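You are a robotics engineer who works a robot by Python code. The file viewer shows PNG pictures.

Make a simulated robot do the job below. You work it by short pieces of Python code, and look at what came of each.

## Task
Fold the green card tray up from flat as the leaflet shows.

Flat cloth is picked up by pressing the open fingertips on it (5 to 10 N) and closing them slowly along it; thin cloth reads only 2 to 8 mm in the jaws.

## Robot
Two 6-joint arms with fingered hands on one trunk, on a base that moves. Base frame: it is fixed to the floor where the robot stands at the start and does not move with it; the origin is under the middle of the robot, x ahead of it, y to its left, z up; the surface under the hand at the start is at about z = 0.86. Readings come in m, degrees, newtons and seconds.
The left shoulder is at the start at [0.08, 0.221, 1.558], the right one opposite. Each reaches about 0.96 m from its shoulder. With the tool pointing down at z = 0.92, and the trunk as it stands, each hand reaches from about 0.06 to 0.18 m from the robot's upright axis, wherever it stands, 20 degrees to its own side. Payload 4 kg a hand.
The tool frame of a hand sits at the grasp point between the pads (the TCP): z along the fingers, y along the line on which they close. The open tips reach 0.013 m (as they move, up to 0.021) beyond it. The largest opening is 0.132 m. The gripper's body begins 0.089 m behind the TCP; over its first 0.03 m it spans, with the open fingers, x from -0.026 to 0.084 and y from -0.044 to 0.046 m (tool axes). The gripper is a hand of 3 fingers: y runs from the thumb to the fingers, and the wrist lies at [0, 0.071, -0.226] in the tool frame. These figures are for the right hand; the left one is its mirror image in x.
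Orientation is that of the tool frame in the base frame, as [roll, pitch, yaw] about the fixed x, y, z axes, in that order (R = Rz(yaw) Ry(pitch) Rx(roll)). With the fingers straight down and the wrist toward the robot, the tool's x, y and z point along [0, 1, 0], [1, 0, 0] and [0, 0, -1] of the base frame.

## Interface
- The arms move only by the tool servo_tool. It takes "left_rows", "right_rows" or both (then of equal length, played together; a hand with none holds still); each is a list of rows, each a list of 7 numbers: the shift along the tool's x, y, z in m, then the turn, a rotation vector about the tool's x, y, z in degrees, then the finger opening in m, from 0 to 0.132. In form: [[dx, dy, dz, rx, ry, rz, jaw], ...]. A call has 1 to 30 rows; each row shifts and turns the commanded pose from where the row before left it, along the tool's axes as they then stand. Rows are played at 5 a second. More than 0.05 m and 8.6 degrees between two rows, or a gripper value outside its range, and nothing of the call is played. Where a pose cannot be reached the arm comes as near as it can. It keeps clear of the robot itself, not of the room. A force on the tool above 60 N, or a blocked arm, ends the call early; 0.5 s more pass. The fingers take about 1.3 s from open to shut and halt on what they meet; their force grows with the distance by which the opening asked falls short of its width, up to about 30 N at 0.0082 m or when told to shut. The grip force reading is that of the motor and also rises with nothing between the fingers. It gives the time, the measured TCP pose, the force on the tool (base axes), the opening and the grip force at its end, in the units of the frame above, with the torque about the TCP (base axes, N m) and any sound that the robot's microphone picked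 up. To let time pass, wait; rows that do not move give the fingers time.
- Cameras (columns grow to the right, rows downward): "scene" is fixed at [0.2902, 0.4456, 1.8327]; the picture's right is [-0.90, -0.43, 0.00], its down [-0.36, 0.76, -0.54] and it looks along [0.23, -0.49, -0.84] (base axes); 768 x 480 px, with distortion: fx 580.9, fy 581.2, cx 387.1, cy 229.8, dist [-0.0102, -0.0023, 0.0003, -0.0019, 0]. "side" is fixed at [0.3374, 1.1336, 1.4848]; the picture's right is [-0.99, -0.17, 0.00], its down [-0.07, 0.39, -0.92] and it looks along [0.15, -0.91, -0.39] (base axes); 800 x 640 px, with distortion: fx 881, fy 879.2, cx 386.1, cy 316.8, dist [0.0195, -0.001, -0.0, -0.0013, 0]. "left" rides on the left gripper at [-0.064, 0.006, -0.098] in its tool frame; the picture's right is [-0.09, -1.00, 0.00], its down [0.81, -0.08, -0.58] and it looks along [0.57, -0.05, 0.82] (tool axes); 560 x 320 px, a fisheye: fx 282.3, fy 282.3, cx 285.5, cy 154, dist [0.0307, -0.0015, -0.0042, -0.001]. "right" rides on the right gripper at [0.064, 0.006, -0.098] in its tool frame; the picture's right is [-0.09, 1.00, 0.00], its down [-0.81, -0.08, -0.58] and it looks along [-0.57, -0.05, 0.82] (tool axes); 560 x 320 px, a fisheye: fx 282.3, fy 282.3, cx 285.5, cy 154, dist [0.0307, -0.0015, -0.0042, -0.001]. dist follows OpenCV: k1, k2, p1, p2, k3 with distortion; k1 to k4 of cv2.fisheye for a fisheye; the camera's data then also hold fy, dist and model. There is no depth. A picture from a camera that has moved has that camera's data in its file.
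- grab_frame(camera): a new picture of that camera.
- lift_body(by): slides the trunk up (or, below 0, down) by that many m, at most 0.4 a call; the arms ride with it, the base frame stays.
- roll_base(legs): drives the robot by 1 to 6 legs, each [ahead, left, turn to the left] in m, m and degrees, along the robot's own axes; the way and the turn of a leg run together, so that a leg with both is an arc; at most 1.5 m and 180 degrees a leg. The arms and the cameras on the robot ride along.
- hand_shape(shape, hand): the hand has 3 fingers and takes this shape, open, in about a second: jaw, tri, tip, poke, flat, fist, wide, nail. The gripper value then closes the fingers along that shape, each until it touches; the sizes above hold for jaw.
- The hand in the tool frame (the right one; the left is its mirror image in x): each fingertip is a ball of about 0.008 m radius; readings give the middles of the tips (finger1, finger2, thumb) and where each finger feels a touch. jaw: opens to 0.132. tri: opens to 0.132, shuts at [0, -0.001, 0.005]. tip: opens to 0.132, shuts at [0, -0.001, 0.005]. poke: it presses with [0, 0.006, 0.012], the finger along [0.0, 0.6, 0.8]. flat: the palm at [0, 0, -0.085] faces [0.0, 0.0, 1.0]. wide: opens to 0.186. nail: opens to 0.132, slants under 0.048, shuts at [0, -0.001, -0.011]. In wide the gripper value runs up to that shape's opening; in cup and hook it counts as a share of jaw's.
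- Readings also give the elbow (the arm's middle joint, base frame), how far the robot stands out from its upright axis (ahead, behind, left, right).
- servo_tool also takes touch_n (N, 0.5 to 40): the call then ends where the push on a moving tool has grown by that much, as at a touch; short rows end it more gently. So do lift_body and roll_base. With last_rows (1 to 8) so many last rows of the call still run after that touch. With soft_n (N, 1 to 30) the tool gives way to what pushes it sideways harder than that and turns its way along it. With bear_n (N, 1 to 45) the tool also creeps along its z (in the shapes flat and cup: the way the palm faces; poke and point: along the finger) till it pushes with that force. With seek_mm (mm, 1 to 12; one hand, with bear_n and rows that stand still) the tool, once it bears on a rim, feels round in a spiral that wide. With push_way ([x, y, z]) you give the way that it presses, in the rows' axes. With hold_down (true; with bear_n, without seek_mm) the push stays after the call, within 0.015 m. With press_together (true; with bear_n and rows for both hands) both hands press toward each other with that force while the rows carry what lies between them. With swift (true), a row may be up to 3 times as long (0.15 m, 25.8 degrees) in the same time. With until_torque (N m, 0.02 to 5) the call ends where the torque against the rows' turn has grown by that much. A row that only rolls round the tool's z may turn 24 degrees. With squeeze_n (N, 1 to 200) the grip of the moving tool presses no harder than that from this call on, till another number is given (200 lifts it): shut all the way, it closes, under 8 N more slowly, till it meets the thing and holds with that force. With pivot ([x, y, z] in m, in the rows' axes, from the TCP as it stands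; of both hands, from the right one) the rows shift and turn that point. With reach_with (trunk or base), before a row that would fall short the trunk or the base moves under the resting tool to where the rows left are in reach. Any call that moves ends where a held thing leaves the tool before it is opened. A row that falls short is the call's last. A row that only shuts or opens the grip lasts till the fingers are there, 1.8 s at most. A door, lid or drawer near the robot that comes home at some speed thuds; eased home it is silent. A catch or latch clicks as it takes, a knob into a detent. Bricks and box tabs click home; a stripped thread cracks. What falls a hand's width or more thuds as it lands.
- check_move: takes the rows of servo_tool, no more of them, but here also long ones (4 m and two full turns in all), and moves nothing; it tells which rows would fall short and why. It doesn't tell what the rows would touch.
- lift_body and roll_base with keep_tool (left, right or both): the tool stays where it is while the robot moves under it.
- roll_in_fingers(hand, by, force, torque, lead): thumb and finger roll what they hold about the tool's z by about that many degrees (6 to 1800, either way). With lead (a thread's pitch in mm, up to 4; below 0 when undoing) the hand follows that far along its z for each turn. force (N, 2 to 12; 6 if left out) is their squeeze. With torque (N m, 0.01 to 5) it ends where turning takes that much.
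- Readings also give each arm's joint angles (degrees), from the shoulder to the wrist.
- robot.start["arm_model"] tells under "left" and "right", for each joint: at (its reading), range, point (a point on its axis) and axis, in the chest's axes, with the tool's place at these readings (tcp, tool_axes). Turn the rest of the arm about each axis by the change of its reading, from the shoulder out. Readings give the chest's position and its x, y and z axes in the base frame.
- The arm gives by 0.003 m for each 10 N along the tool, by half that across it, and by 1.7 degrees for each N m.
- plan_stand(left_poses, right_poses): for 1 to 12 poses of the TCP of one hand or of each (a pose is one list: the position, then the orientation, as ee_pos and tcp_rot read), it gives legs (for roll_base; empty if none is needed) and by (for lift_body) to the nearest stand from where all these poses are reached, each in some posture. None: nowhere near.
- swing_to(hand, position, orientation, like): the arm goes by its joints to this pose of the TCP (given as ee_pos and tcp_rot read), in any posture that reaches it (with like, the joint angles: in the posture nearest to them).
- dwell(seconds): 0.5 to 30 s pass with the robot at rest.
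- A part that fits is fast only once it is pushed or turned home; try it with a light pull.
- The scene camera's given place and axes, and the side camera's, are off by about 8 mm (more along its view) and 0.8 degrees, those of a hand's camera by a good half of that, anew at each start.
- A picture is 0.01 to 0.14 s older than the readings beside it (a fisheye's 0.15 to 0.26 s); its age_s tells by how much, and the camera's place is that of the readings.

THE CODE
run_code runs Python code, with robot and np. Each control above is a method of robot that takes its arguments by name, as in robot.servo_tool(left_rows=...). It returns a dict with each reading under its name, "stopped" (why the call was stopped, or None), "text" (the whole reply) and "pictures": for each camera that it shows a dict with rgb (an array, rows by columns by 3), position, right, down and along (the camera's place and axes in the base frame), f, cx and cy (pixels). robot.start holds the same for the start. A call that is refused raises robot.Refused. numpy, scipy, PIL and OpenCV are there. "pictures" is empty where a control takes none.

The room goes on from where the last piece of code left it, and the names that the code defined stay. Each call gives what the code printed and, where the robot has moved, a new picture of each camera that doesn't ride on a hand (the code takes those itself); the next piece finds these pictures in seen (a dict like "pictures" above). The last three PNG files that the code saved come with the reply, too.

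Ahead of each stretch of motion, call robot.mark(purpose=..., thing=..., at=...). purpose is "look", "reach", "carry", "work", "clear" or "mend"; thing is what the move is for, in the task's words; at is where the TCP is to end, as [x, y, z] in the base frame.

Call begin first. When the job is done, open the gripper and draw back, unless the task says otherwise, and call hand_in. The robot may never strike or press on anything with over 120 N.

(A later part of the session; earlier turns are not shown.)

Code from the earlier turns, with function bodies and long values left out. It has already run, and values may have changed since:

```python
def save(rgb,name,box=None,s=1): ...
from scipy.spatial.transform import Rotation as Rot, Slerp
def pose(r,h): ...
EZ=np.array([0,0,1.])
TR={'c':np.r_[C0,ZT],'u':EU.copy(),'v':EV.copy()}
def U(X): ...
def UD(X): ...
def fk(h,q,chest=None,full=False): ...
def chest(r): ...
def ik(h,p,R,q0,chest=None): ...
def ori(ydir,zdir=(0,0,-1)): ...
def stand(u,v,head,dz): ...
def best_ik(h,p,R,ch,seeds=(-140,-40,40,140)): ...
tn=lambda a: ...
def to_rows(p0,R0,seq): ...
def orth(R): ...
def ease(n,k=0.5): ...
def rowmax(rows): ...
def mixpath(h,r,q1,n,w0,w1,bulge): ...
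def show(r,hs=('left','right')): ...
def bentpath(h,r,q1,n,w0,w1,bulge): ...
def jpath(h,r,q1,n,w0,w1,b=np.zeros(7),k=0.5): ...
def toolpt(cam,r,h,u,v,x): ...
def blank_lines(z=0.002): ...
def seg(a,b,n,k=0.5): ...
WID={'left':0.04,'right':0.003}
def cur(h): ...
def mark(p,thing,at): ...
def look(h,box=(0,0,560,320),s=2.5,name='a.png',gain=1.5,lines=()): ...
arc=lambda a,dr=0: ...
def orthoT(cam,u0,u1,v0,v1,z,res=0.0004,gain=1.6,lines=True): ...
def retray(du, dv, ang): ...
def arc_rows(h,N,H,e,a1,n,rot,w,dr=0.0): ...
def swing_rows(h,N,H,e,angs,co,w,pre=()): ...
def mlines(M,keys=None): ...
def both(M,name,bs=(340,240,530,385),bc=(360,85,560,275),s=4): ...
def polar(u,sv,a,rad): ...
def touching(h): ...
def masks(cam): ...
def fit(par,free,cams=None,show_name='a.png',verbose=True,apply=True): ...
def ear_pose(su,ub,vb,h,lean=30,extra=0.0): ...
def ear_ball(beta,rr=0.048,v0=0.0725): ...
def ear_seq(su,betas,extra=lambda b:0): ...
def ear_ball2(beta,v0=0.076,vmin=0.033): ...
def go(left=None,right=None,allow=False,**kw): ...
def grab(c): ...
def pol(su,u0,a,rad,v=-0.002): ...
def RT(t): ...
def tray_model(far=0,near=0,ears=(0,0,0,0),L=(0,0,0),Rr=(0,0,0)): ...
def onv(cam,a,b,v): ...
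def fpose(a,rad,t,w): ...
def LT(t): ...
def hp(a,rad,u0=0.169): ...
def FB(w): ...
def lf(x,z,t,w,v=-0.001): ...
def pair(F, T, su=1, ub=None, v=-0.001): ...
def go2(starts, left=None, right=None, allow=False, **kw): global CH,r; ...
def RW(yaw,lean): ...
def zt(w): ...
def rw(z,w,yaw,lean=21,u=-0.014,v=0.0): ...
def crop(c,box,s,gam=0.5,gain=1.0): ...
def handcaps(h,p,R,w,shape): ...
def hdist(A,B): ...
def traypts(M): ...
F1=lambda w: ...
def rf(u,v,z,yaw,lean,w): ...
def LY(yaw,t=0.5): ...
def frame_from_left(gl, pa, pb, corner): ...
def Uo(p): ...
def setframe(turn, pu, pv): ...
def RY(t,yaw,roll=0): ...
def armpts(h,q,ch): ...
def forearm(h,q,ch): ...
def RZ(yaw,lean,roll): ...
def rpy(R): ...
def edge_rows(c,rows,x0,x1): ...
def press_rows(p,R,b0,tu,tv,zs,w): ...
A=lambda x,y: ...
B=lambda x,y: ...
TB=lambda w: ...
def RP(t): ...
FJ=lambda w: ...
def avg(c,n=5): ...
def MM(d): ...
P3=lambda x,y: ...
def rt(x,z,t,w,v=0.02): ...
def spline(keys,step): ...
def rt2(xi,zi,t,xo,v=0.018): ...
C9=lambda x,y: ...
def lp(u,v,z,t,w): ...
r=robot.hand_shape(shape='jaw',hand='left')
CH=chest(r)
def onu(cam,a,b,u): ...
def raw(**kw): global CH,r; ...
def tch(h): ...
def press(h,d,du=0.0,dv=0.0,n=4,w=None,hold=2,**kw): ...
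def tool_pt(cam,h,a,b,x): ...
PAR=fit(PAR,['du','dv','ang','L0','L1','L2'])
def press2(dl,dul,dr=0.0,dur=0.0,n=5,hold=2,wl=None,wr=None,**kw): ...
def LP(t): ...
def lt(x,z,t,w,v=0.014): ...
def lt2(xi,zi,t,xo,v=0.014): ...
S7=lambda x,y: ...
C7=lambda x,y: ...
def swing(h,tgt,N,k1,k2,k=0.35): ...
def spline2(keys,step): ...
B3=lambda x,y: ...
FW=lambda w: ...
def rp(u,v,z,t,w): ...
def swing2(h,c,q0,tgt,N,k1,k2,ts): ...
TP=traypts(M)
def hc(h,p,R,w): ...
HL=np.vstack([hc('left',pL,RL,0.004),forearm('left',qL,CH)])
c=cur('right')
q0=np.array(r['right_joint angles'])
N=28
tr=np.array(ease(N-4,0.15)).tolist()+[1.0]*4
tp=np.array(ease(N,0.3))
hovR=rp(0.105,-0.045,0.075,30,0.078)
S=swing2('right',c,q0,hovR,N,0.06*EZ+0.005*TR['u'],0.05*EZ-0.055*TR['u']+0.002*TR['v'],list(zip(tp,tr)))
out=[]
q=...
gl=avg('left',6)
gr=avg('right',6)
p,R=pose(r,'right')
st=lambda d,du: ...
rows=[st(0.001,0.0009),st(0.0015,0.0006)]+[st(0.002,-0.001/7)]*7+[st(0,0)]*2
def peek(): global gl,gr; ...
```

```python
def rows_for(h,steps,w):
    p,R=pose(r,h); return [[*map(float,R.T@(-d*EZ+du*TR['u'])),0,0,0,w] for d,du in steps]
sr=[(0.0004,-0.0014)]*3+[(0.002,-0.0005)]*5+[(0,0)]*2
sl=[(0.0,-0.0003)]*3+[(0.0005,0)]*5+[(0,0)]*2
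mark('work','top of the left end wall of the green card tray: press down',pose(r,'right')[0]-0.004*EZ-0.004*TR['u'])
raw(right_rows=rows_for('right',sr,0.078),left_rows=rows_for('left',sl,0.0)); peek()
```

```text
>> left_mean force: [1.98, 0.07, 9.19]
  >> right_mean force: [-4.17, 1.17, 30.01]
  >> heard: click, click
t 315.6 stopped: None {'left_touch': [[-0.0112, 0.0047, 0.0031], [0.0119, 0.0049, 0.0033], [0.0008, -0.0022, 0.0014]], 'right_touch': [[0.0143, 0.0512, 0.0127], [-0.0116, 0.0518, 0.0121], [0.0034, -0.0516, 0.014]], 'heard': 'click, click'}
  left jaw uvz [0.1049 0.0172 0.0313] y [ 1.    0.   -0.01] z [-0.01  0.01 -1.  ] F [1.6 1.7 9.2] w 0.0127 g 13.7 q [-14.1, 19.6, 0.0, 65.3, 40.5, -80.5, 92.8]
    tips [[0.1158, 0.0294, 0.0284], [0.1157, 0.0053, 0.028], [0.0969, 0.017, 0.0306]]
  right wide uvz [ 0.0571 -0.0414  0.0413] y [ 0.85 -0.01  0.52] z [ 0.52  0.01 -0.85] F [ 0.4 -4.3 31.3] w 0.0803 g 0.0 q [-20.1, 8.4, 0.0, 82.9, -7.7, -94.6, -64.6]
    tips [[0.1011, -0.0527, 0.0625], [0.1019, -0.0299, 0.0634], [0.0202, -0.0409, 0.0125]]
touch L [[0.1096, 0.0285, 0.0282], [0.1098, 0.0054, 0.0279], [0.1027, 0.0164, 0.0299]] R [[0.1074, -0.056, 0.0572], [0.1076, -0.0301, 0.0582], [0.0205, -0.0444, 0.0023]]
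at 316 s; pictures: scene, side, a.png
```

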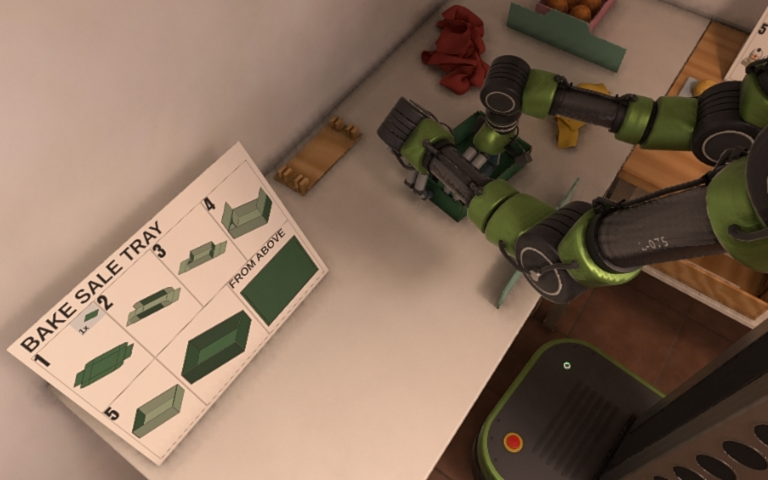

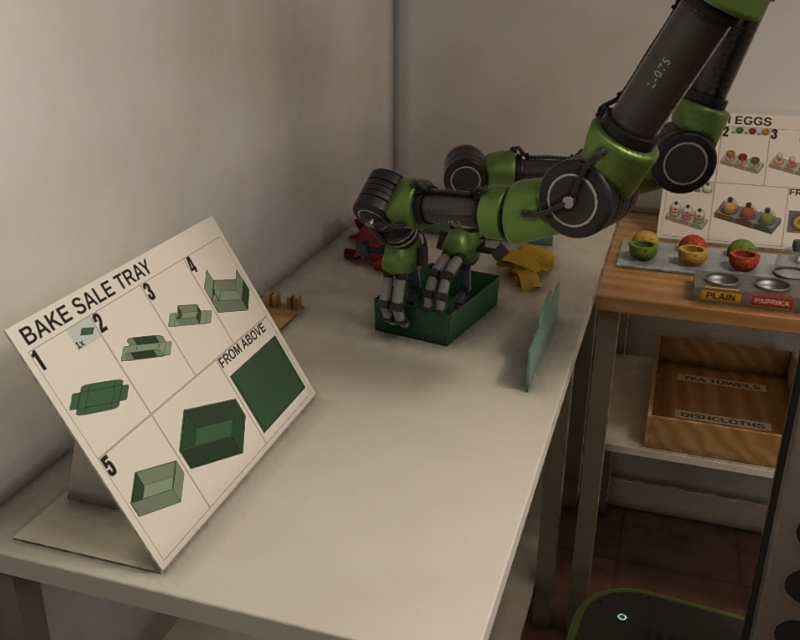

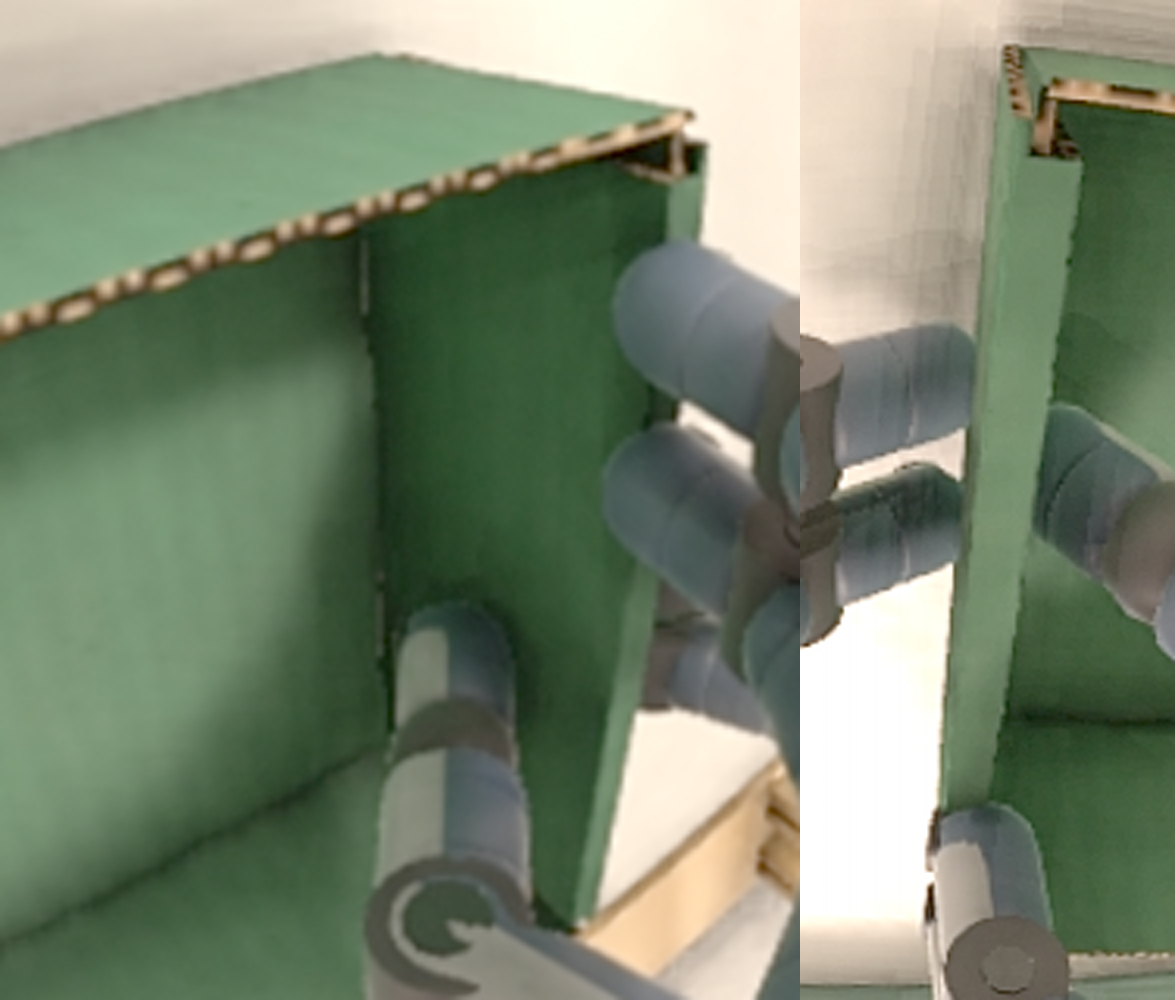

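```python
pR,RR=pose(r,'right'); pL,RL=pose(r,'left')
# right: offsets from the commanded pose (du, dv, dz)
offs=[(0.001,0,0.004),(0.002,0,0.010),(0.002,0,0.018),(0.001,0,0.027),(-0.004,0,0.036),(-0.013,0,0.046),(-0.025,0,0.058),(-0.038,0,0.072),(-0.051,-0.001,0.087),(-0.064,-0.003,0.102),(-0.077,-0.006,0.117),(-0.089,-0.010,0.131),(-0.100,-0.015,0.143),(-0.110,-0.020,0.154),(-0.118,-0.025,0.163),(-0.124,-0.029,0.170),(-0.128,-0.032,0.174),(-0.130,-0.033,0.176)]
N=len(offs); D3=lambda o:o[0]*TR['u']+o[1]*TR['v']+o[2]*EZ
ax=np.cross(-EZ,TR['v'])  # turns the fingers from straight down toward the far side
SR=[(pR+D3(o),Rot.from_rotvec(ax*np.radians(12*np.clip((i-7)/(N-8),0,1))).as_matrix()@RR,0.078+0.022*np.clip((i-9)/6,0,1)) for i,o in enumerate(offs)]
zl=[0,0,0,0,0,0,0.002,0.008,0.022,0.04,0.06,0.08,0.099,0.116,0.13,0.141,0.148,0.151]
wl=[0,0,0,0,0.016,0.026,0.034,0.04,0.046,0.054,0.062,0.07,0.078,0.086,0.092,0.097,0.1,0.1]
SL=[(pL+z*EZ+max(0,z-0.05)*(0.5*TR['u']-0.4*TR['v']),RL,w) for z,w in zip(zl,wl)]
ra,rb=to_rows(pL,RL,SL),to_rows(pR,RR,SR)
print(rowmax(ra),rowmax(rb)); ck=robot.check_move(left_rows=ra,right_rows=rb)['text']; print(ck)
M=tray_model(90,90,(90,90,90,90),(90,90,90),(90,90,90)); TP=traypts(M)
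lag=lambda i:0.017*EZ*min(1,(i+1)/4)
print([(hdist(hc('right',a[0]-lag(i),*a[1:]),hc('left',*b))[0],hdist(hc('right',a[0]-lag(i),*a[1:]),TP)[0]) for i,(a,b) in enumerate(zip(SR,SL))])
assert 'every row is in reach' in ck
mark('clear','green card tray',SR[-1][0]-0.017*EZ)
raw(left_rows=ra,right_rows=rb); WID.update(left=0.1,right=0.1); show(r)
sd=avg('side',6); sc=avg('scene',6); gl=avg('left',6); gr=avg('right',6)
save(np.hstack([crop(sd,(355,245,515,360),6,0.55,1.4),crop(sc,(392,105,542,220),6,0.55,1.4)]),'a.png')
save(crop(gl,(0,0,560,320),3,0.6,1.3),'b.png'); save(crop(gr,(0,0,560,320),3,0.6,1.3),'c.png')
```

```text
(np.float64(0.0237), np.float64(0.0)) (np.float64(0.0201), np.float64(1.2))
every row is in reach
left fingertips at the last pose, as now bent (base frame): [[0.529, -0.161, 1.035], [0.506, -0.153, 1.035], [0.511, -0.174, 1.037]]
right fingertips at the last pose, as now bent (base frame): [[0.39, -0.313, 1.084], [0.412, -0.321, 1.089], [0.383, -0.399, 1.04]]
[(0.0158, -0.0092), (0.0147, -0.0072), (0.013, -0.0038), (0.0112, 0.0006), (0.0096, 0.0097), (0.0111, 0.0163), (0.015, 0.0164), (0.02, 0.0181), (0.0281, 0.0254), (0.0359, 0.0357), (0.0426, 0.0469), (0.051, 0.0579), (0.0632, 0.0656), (0.0763, 0.0744), (0.088, 0.0824), (0.097, 0.089), (0.1041, 0.0935), (0.1075, 0.0959)]
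t 319.8 stopped: None {}
  left jaw uvz [ 0.1549 -0.0245  0.1779] y [ 1.    0.   -0.01] z [-0.01  0.   -1.  ] F [0.5 1.5 0.5] w 0.1018 g 0.0 q [-8.5, 12.9, 0.0, 99.6, 42.2, -105.3, 106.8]
    tips [[0.2111, -0.0133, 0.1714], [0.2122, -0.036, 0.171], [0.0958, -0.0244, 0.1732]]
  right wide uvz [-0.0701 -0.0737  0.2081] y [ 0.87 -0.11  0.49] z [ 0.5   0.18 -0.85] F [-0.5 -0.3  0.1] w 0.1022 g 0.1 q [-6.9, -5.0, 0.0, 126.5, -13.4, -111.3, -82.4]
    tips [[-0.0172, -0.0908, 0.2295], [-0.0164, -0.0676, 0.2347], [-0.1186, -0.0667, 0.1752]]
at 320 s; pictures: scene, side, a.png, b.png, c.png
```

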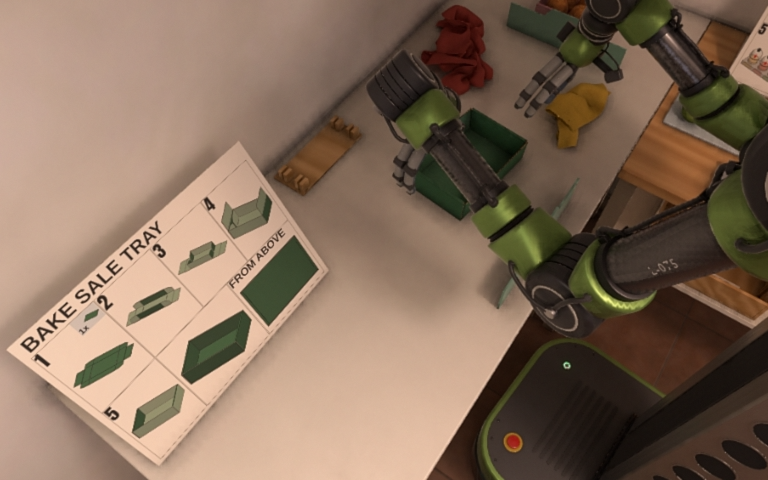

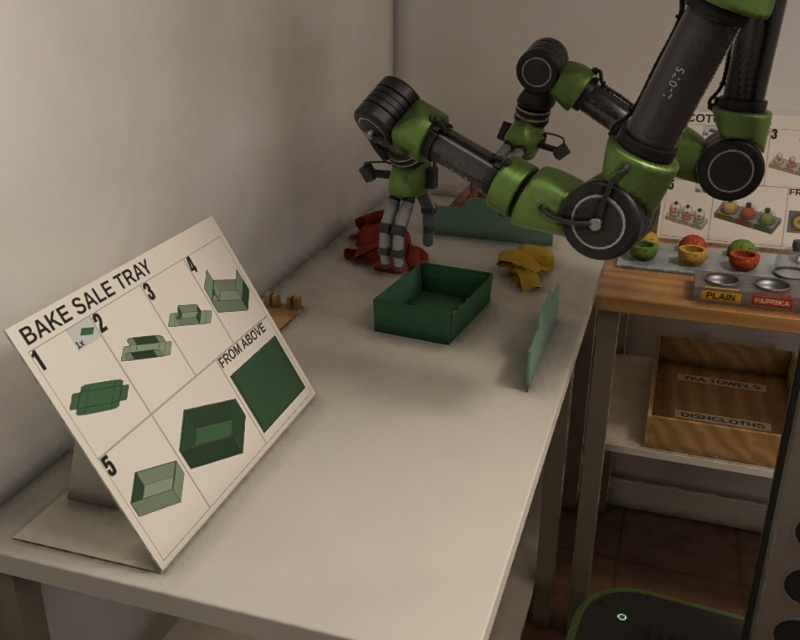

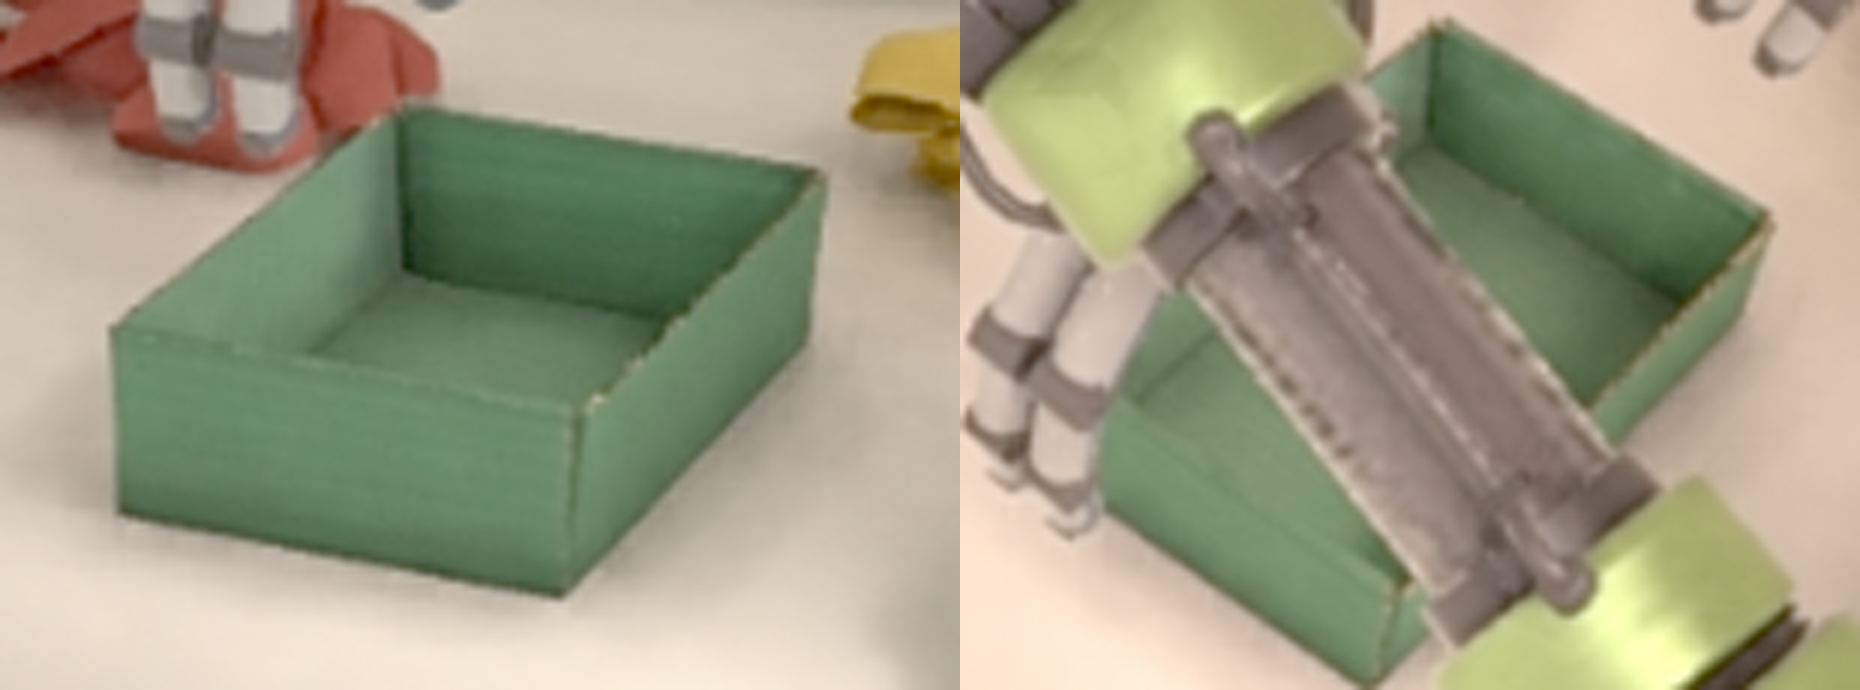

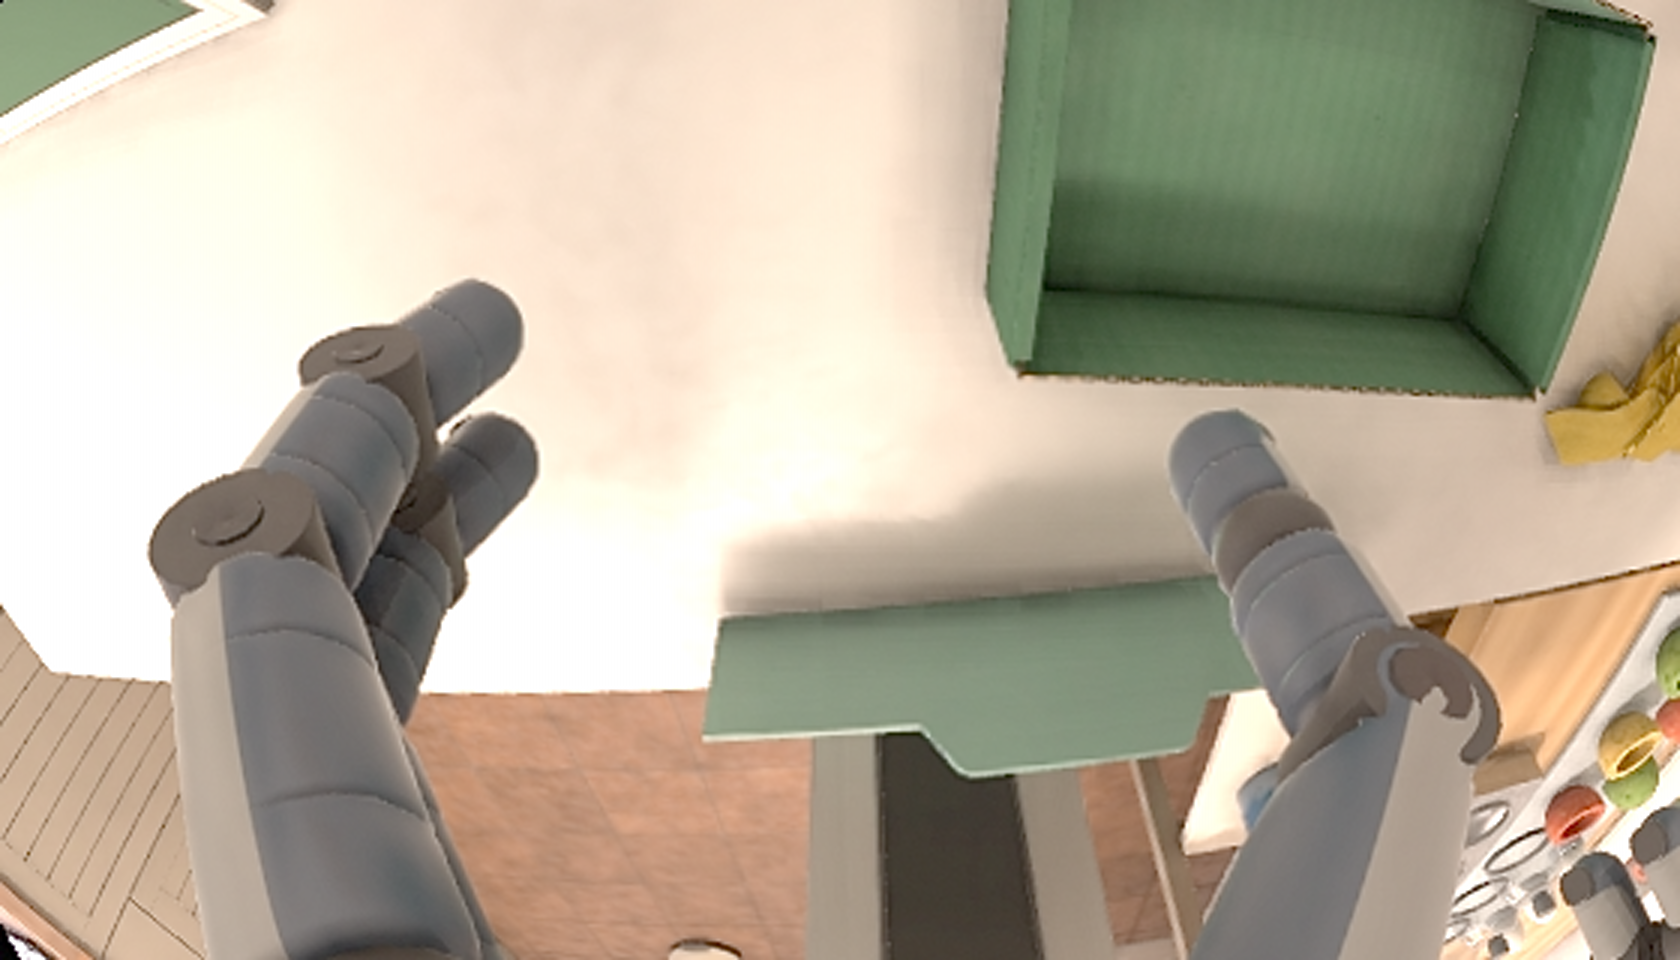

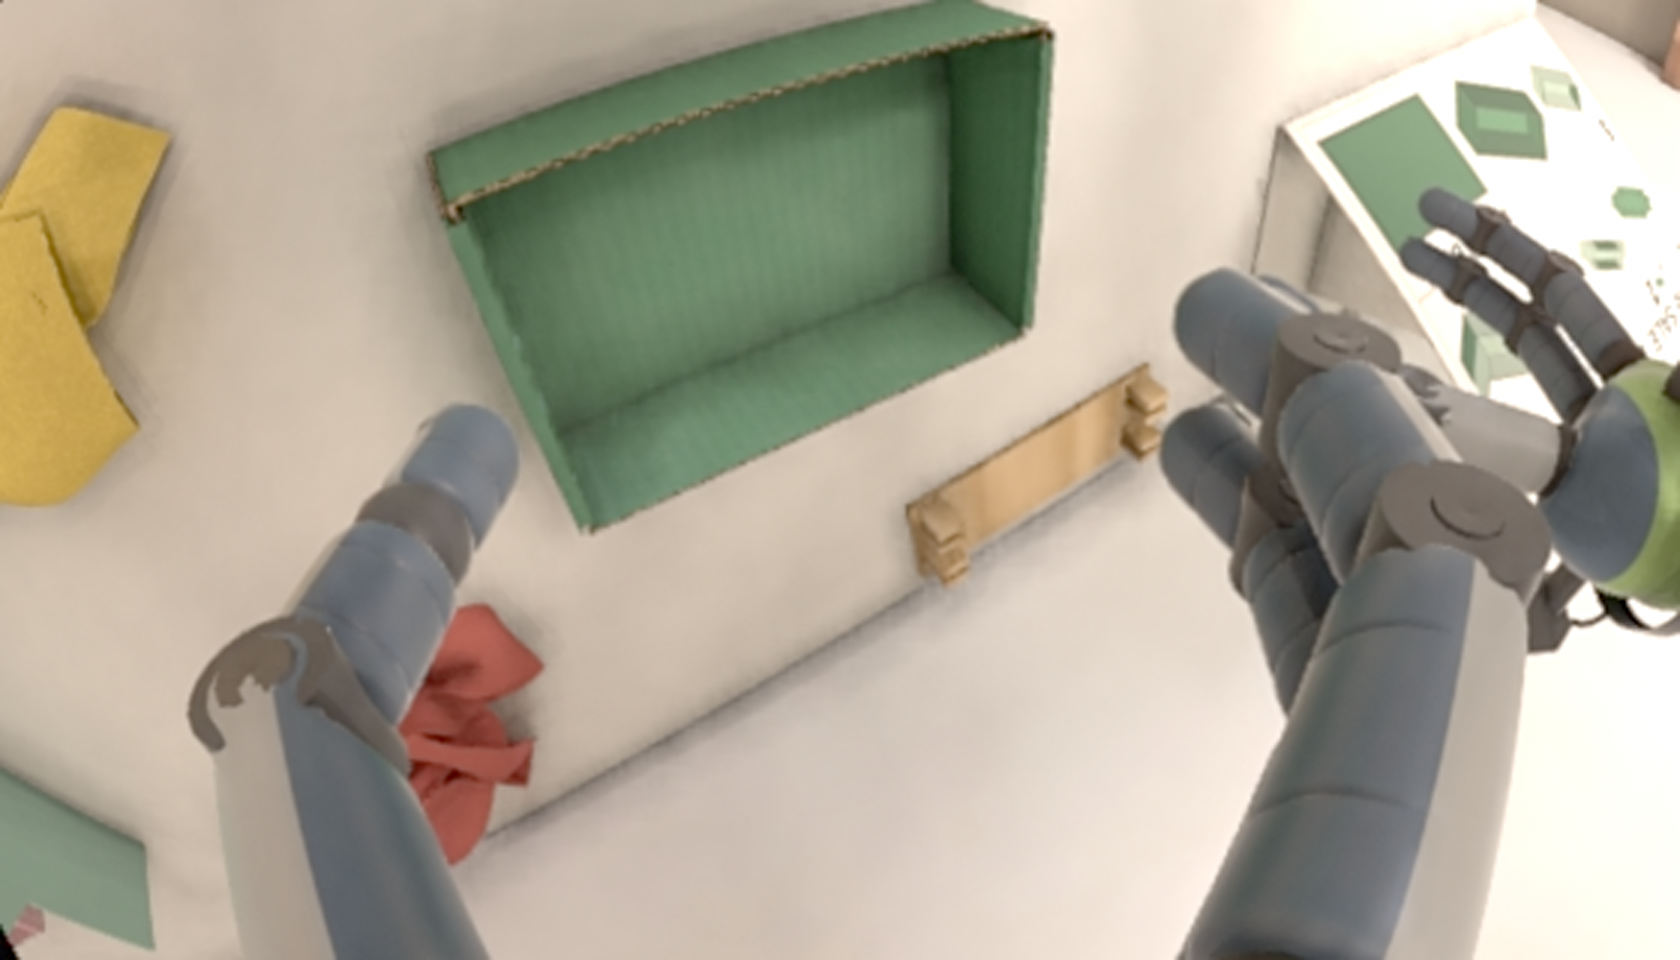

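```python
r=robot.dwell(seconds=4); print(r.get('heard'))
sd=avg('side',6); sc=avg('scene',6); gr=avg('right',6); gl=avg('left',6)
PAR.update(du=0.003,dv=0.005,ang=-3,far=90,near=90,e0=90,e1=90,e2=90,e3=90,L0=90,L1=90,L2=90,R0=90,R1=90,R2=90)
PAR=fit(PAR,['du','dv','ang'],show_name='x.png')
PAR=fit(PAR,['du','dv','ang','far','near','L0','R0'],show_name='x.png')
P0=robot.start['pictures']
a=np.vstack([np.hstack([crop(P0['scene'],(0,0,768,480),1.1,0.7),crop(sc,(0,0,768,480),1.1,0.7)]),np.hstack([crop(P0['side'],(0,150,768,600),1.1,0.7),crop(sd,(0,150,768,600),1.1,0.7)])])
save(a,'a.png')
save(np.hstack([crop(sd,(0,210,330,575),2.6,0.7),crop(sd,(355,235,515,360),2.6*365/125,0.55,1.4)[:949]]),'b.png')
save(np.hstack([crop(gr,(290,0,370,130),7,0.5,1.4),crop(gl,(470,0,560,130),7,0.5,1.4)]),'c.png')
```

```text
None
{'du': -0.0003, 'dv': 0.0085, 'ang': -4.4}
{'du': 0.001, 'dv': -0.0008, 'ang': -0.1, 'far': 87.7, 'near': 87.7, 'L0': 90.3, 'R0': 89.1}
at 324 s; pictures: scene, side, x.png, a.png, c.png
```

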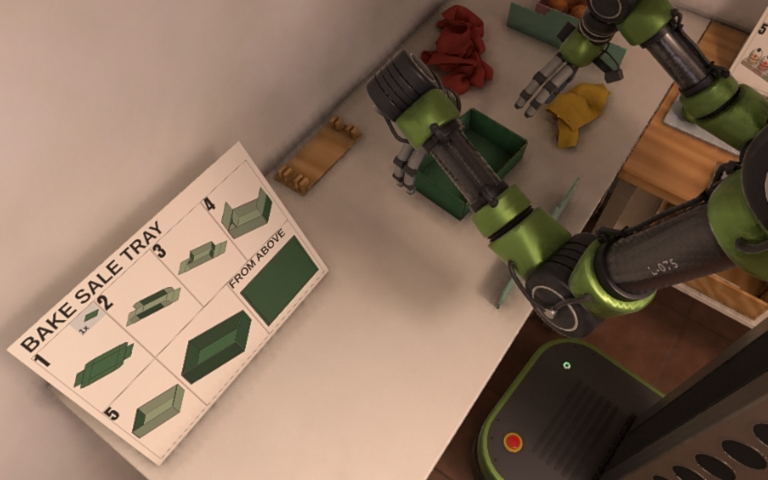

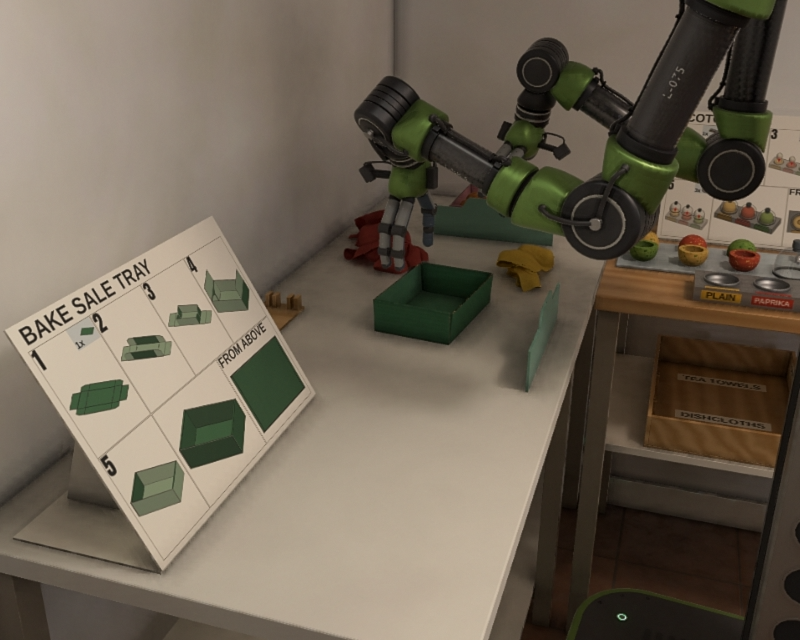

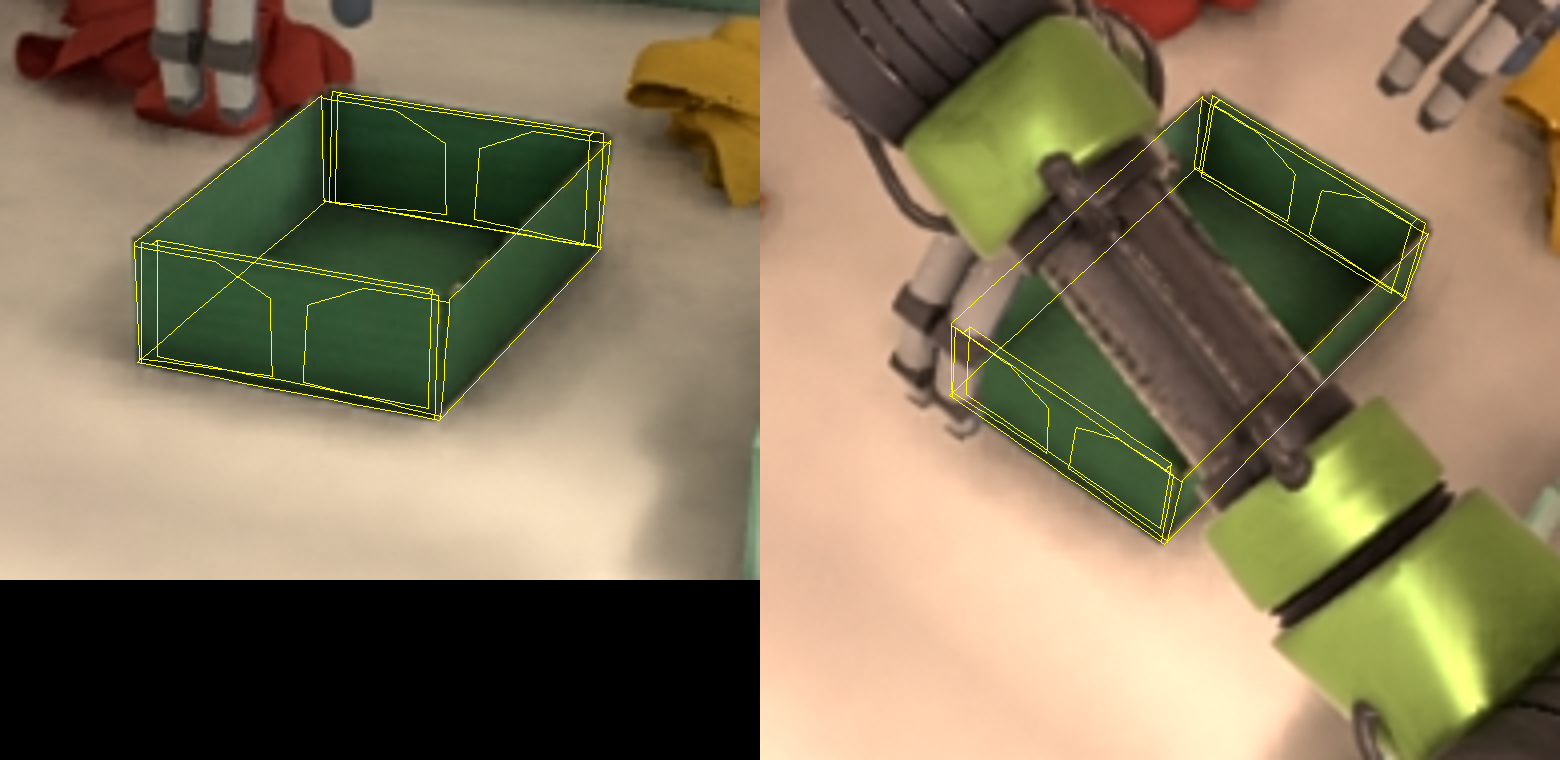

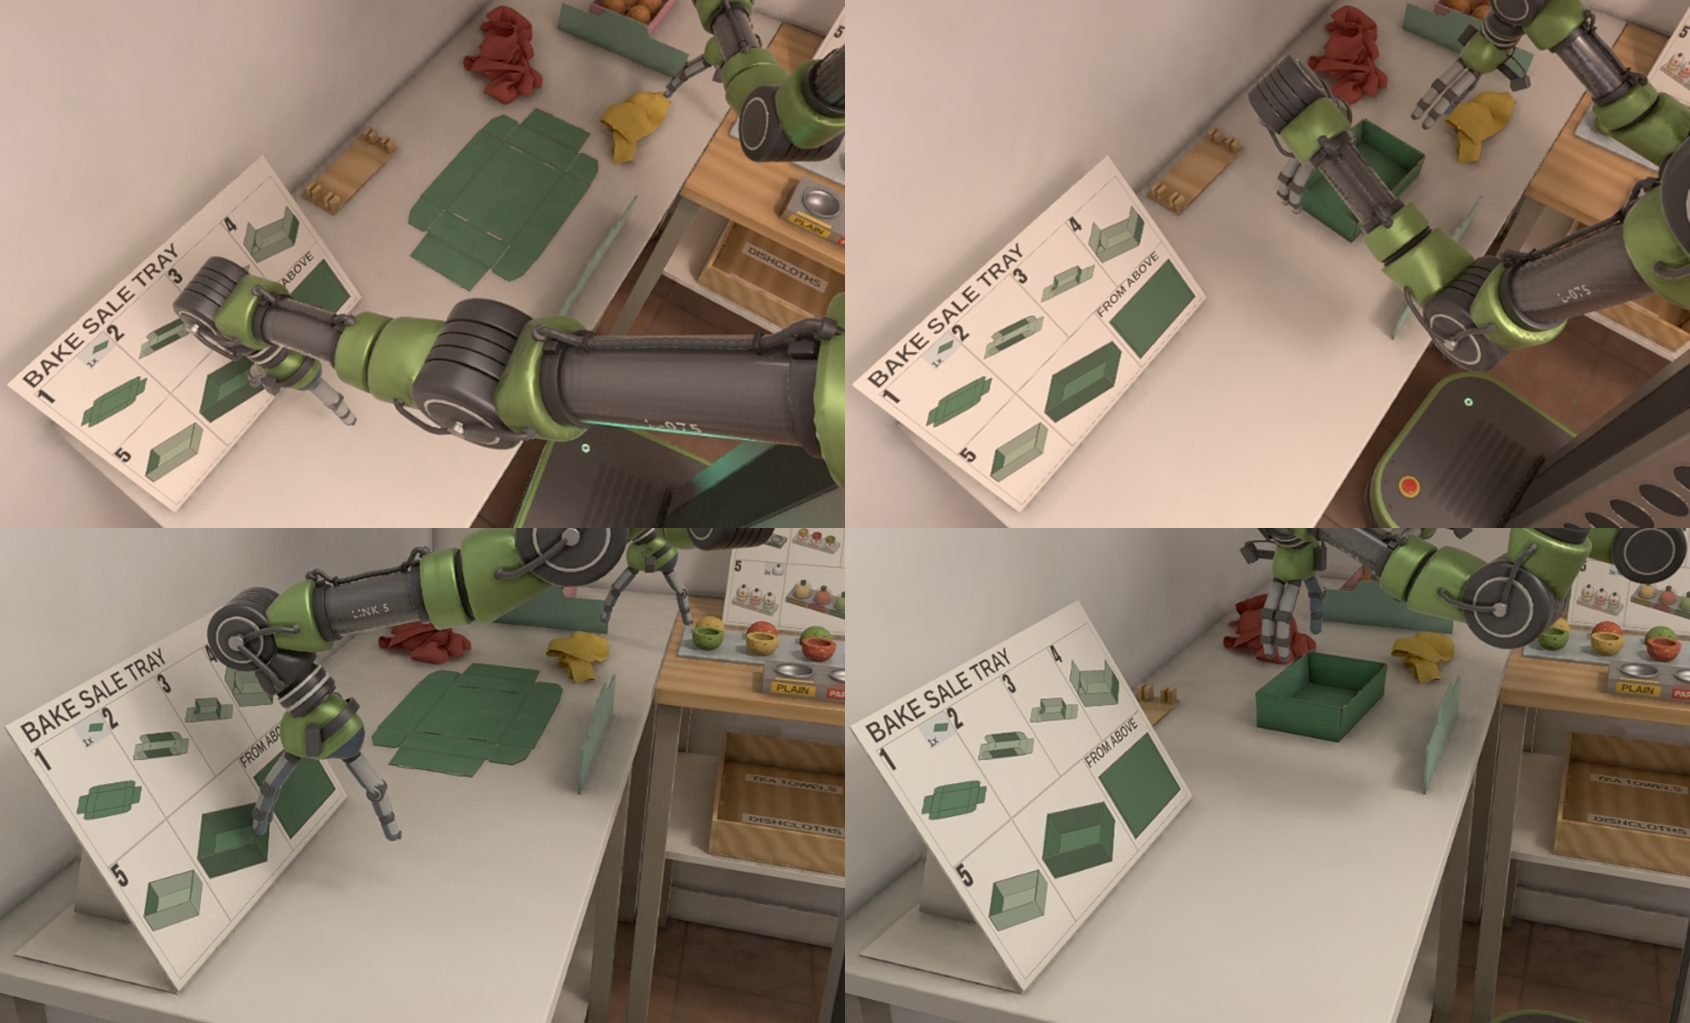

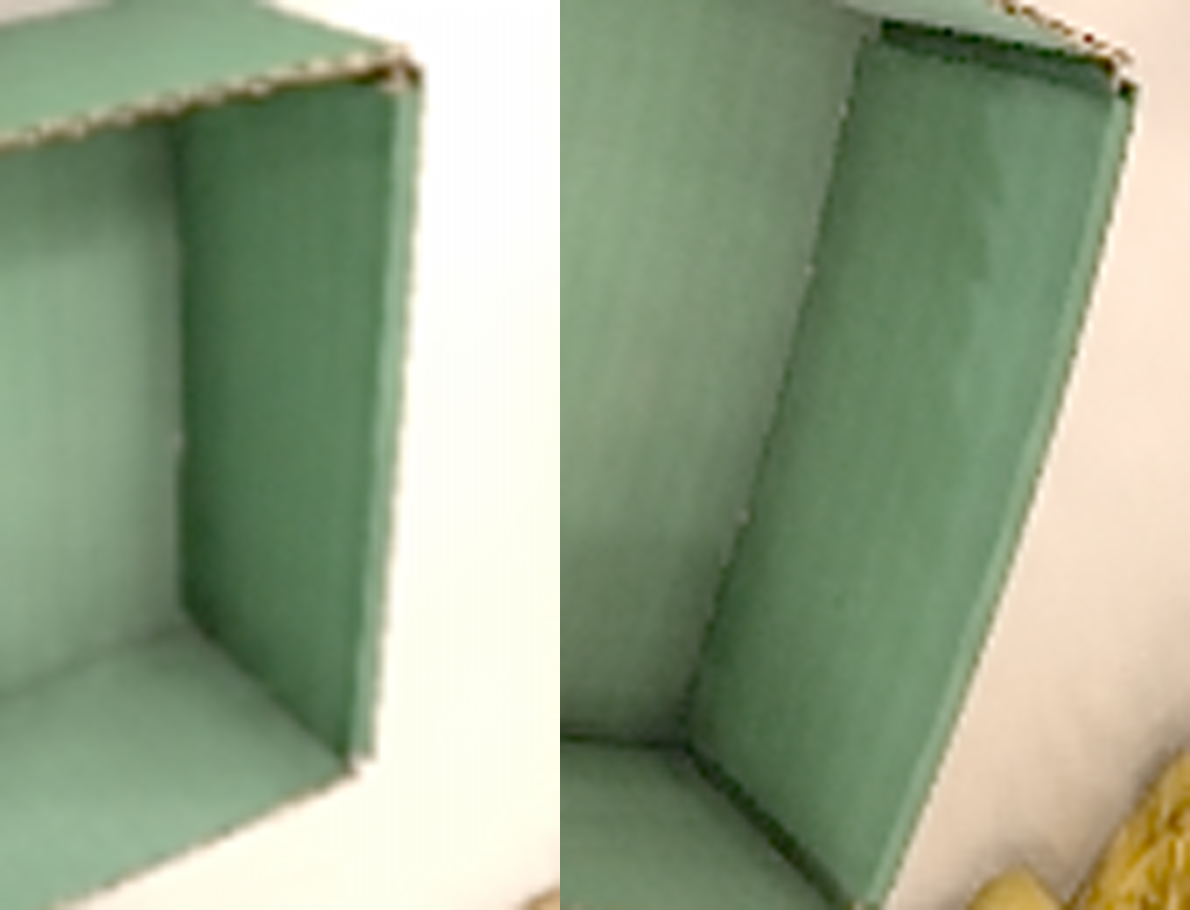

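Request:
hand_in()

```text
Handed in.
```

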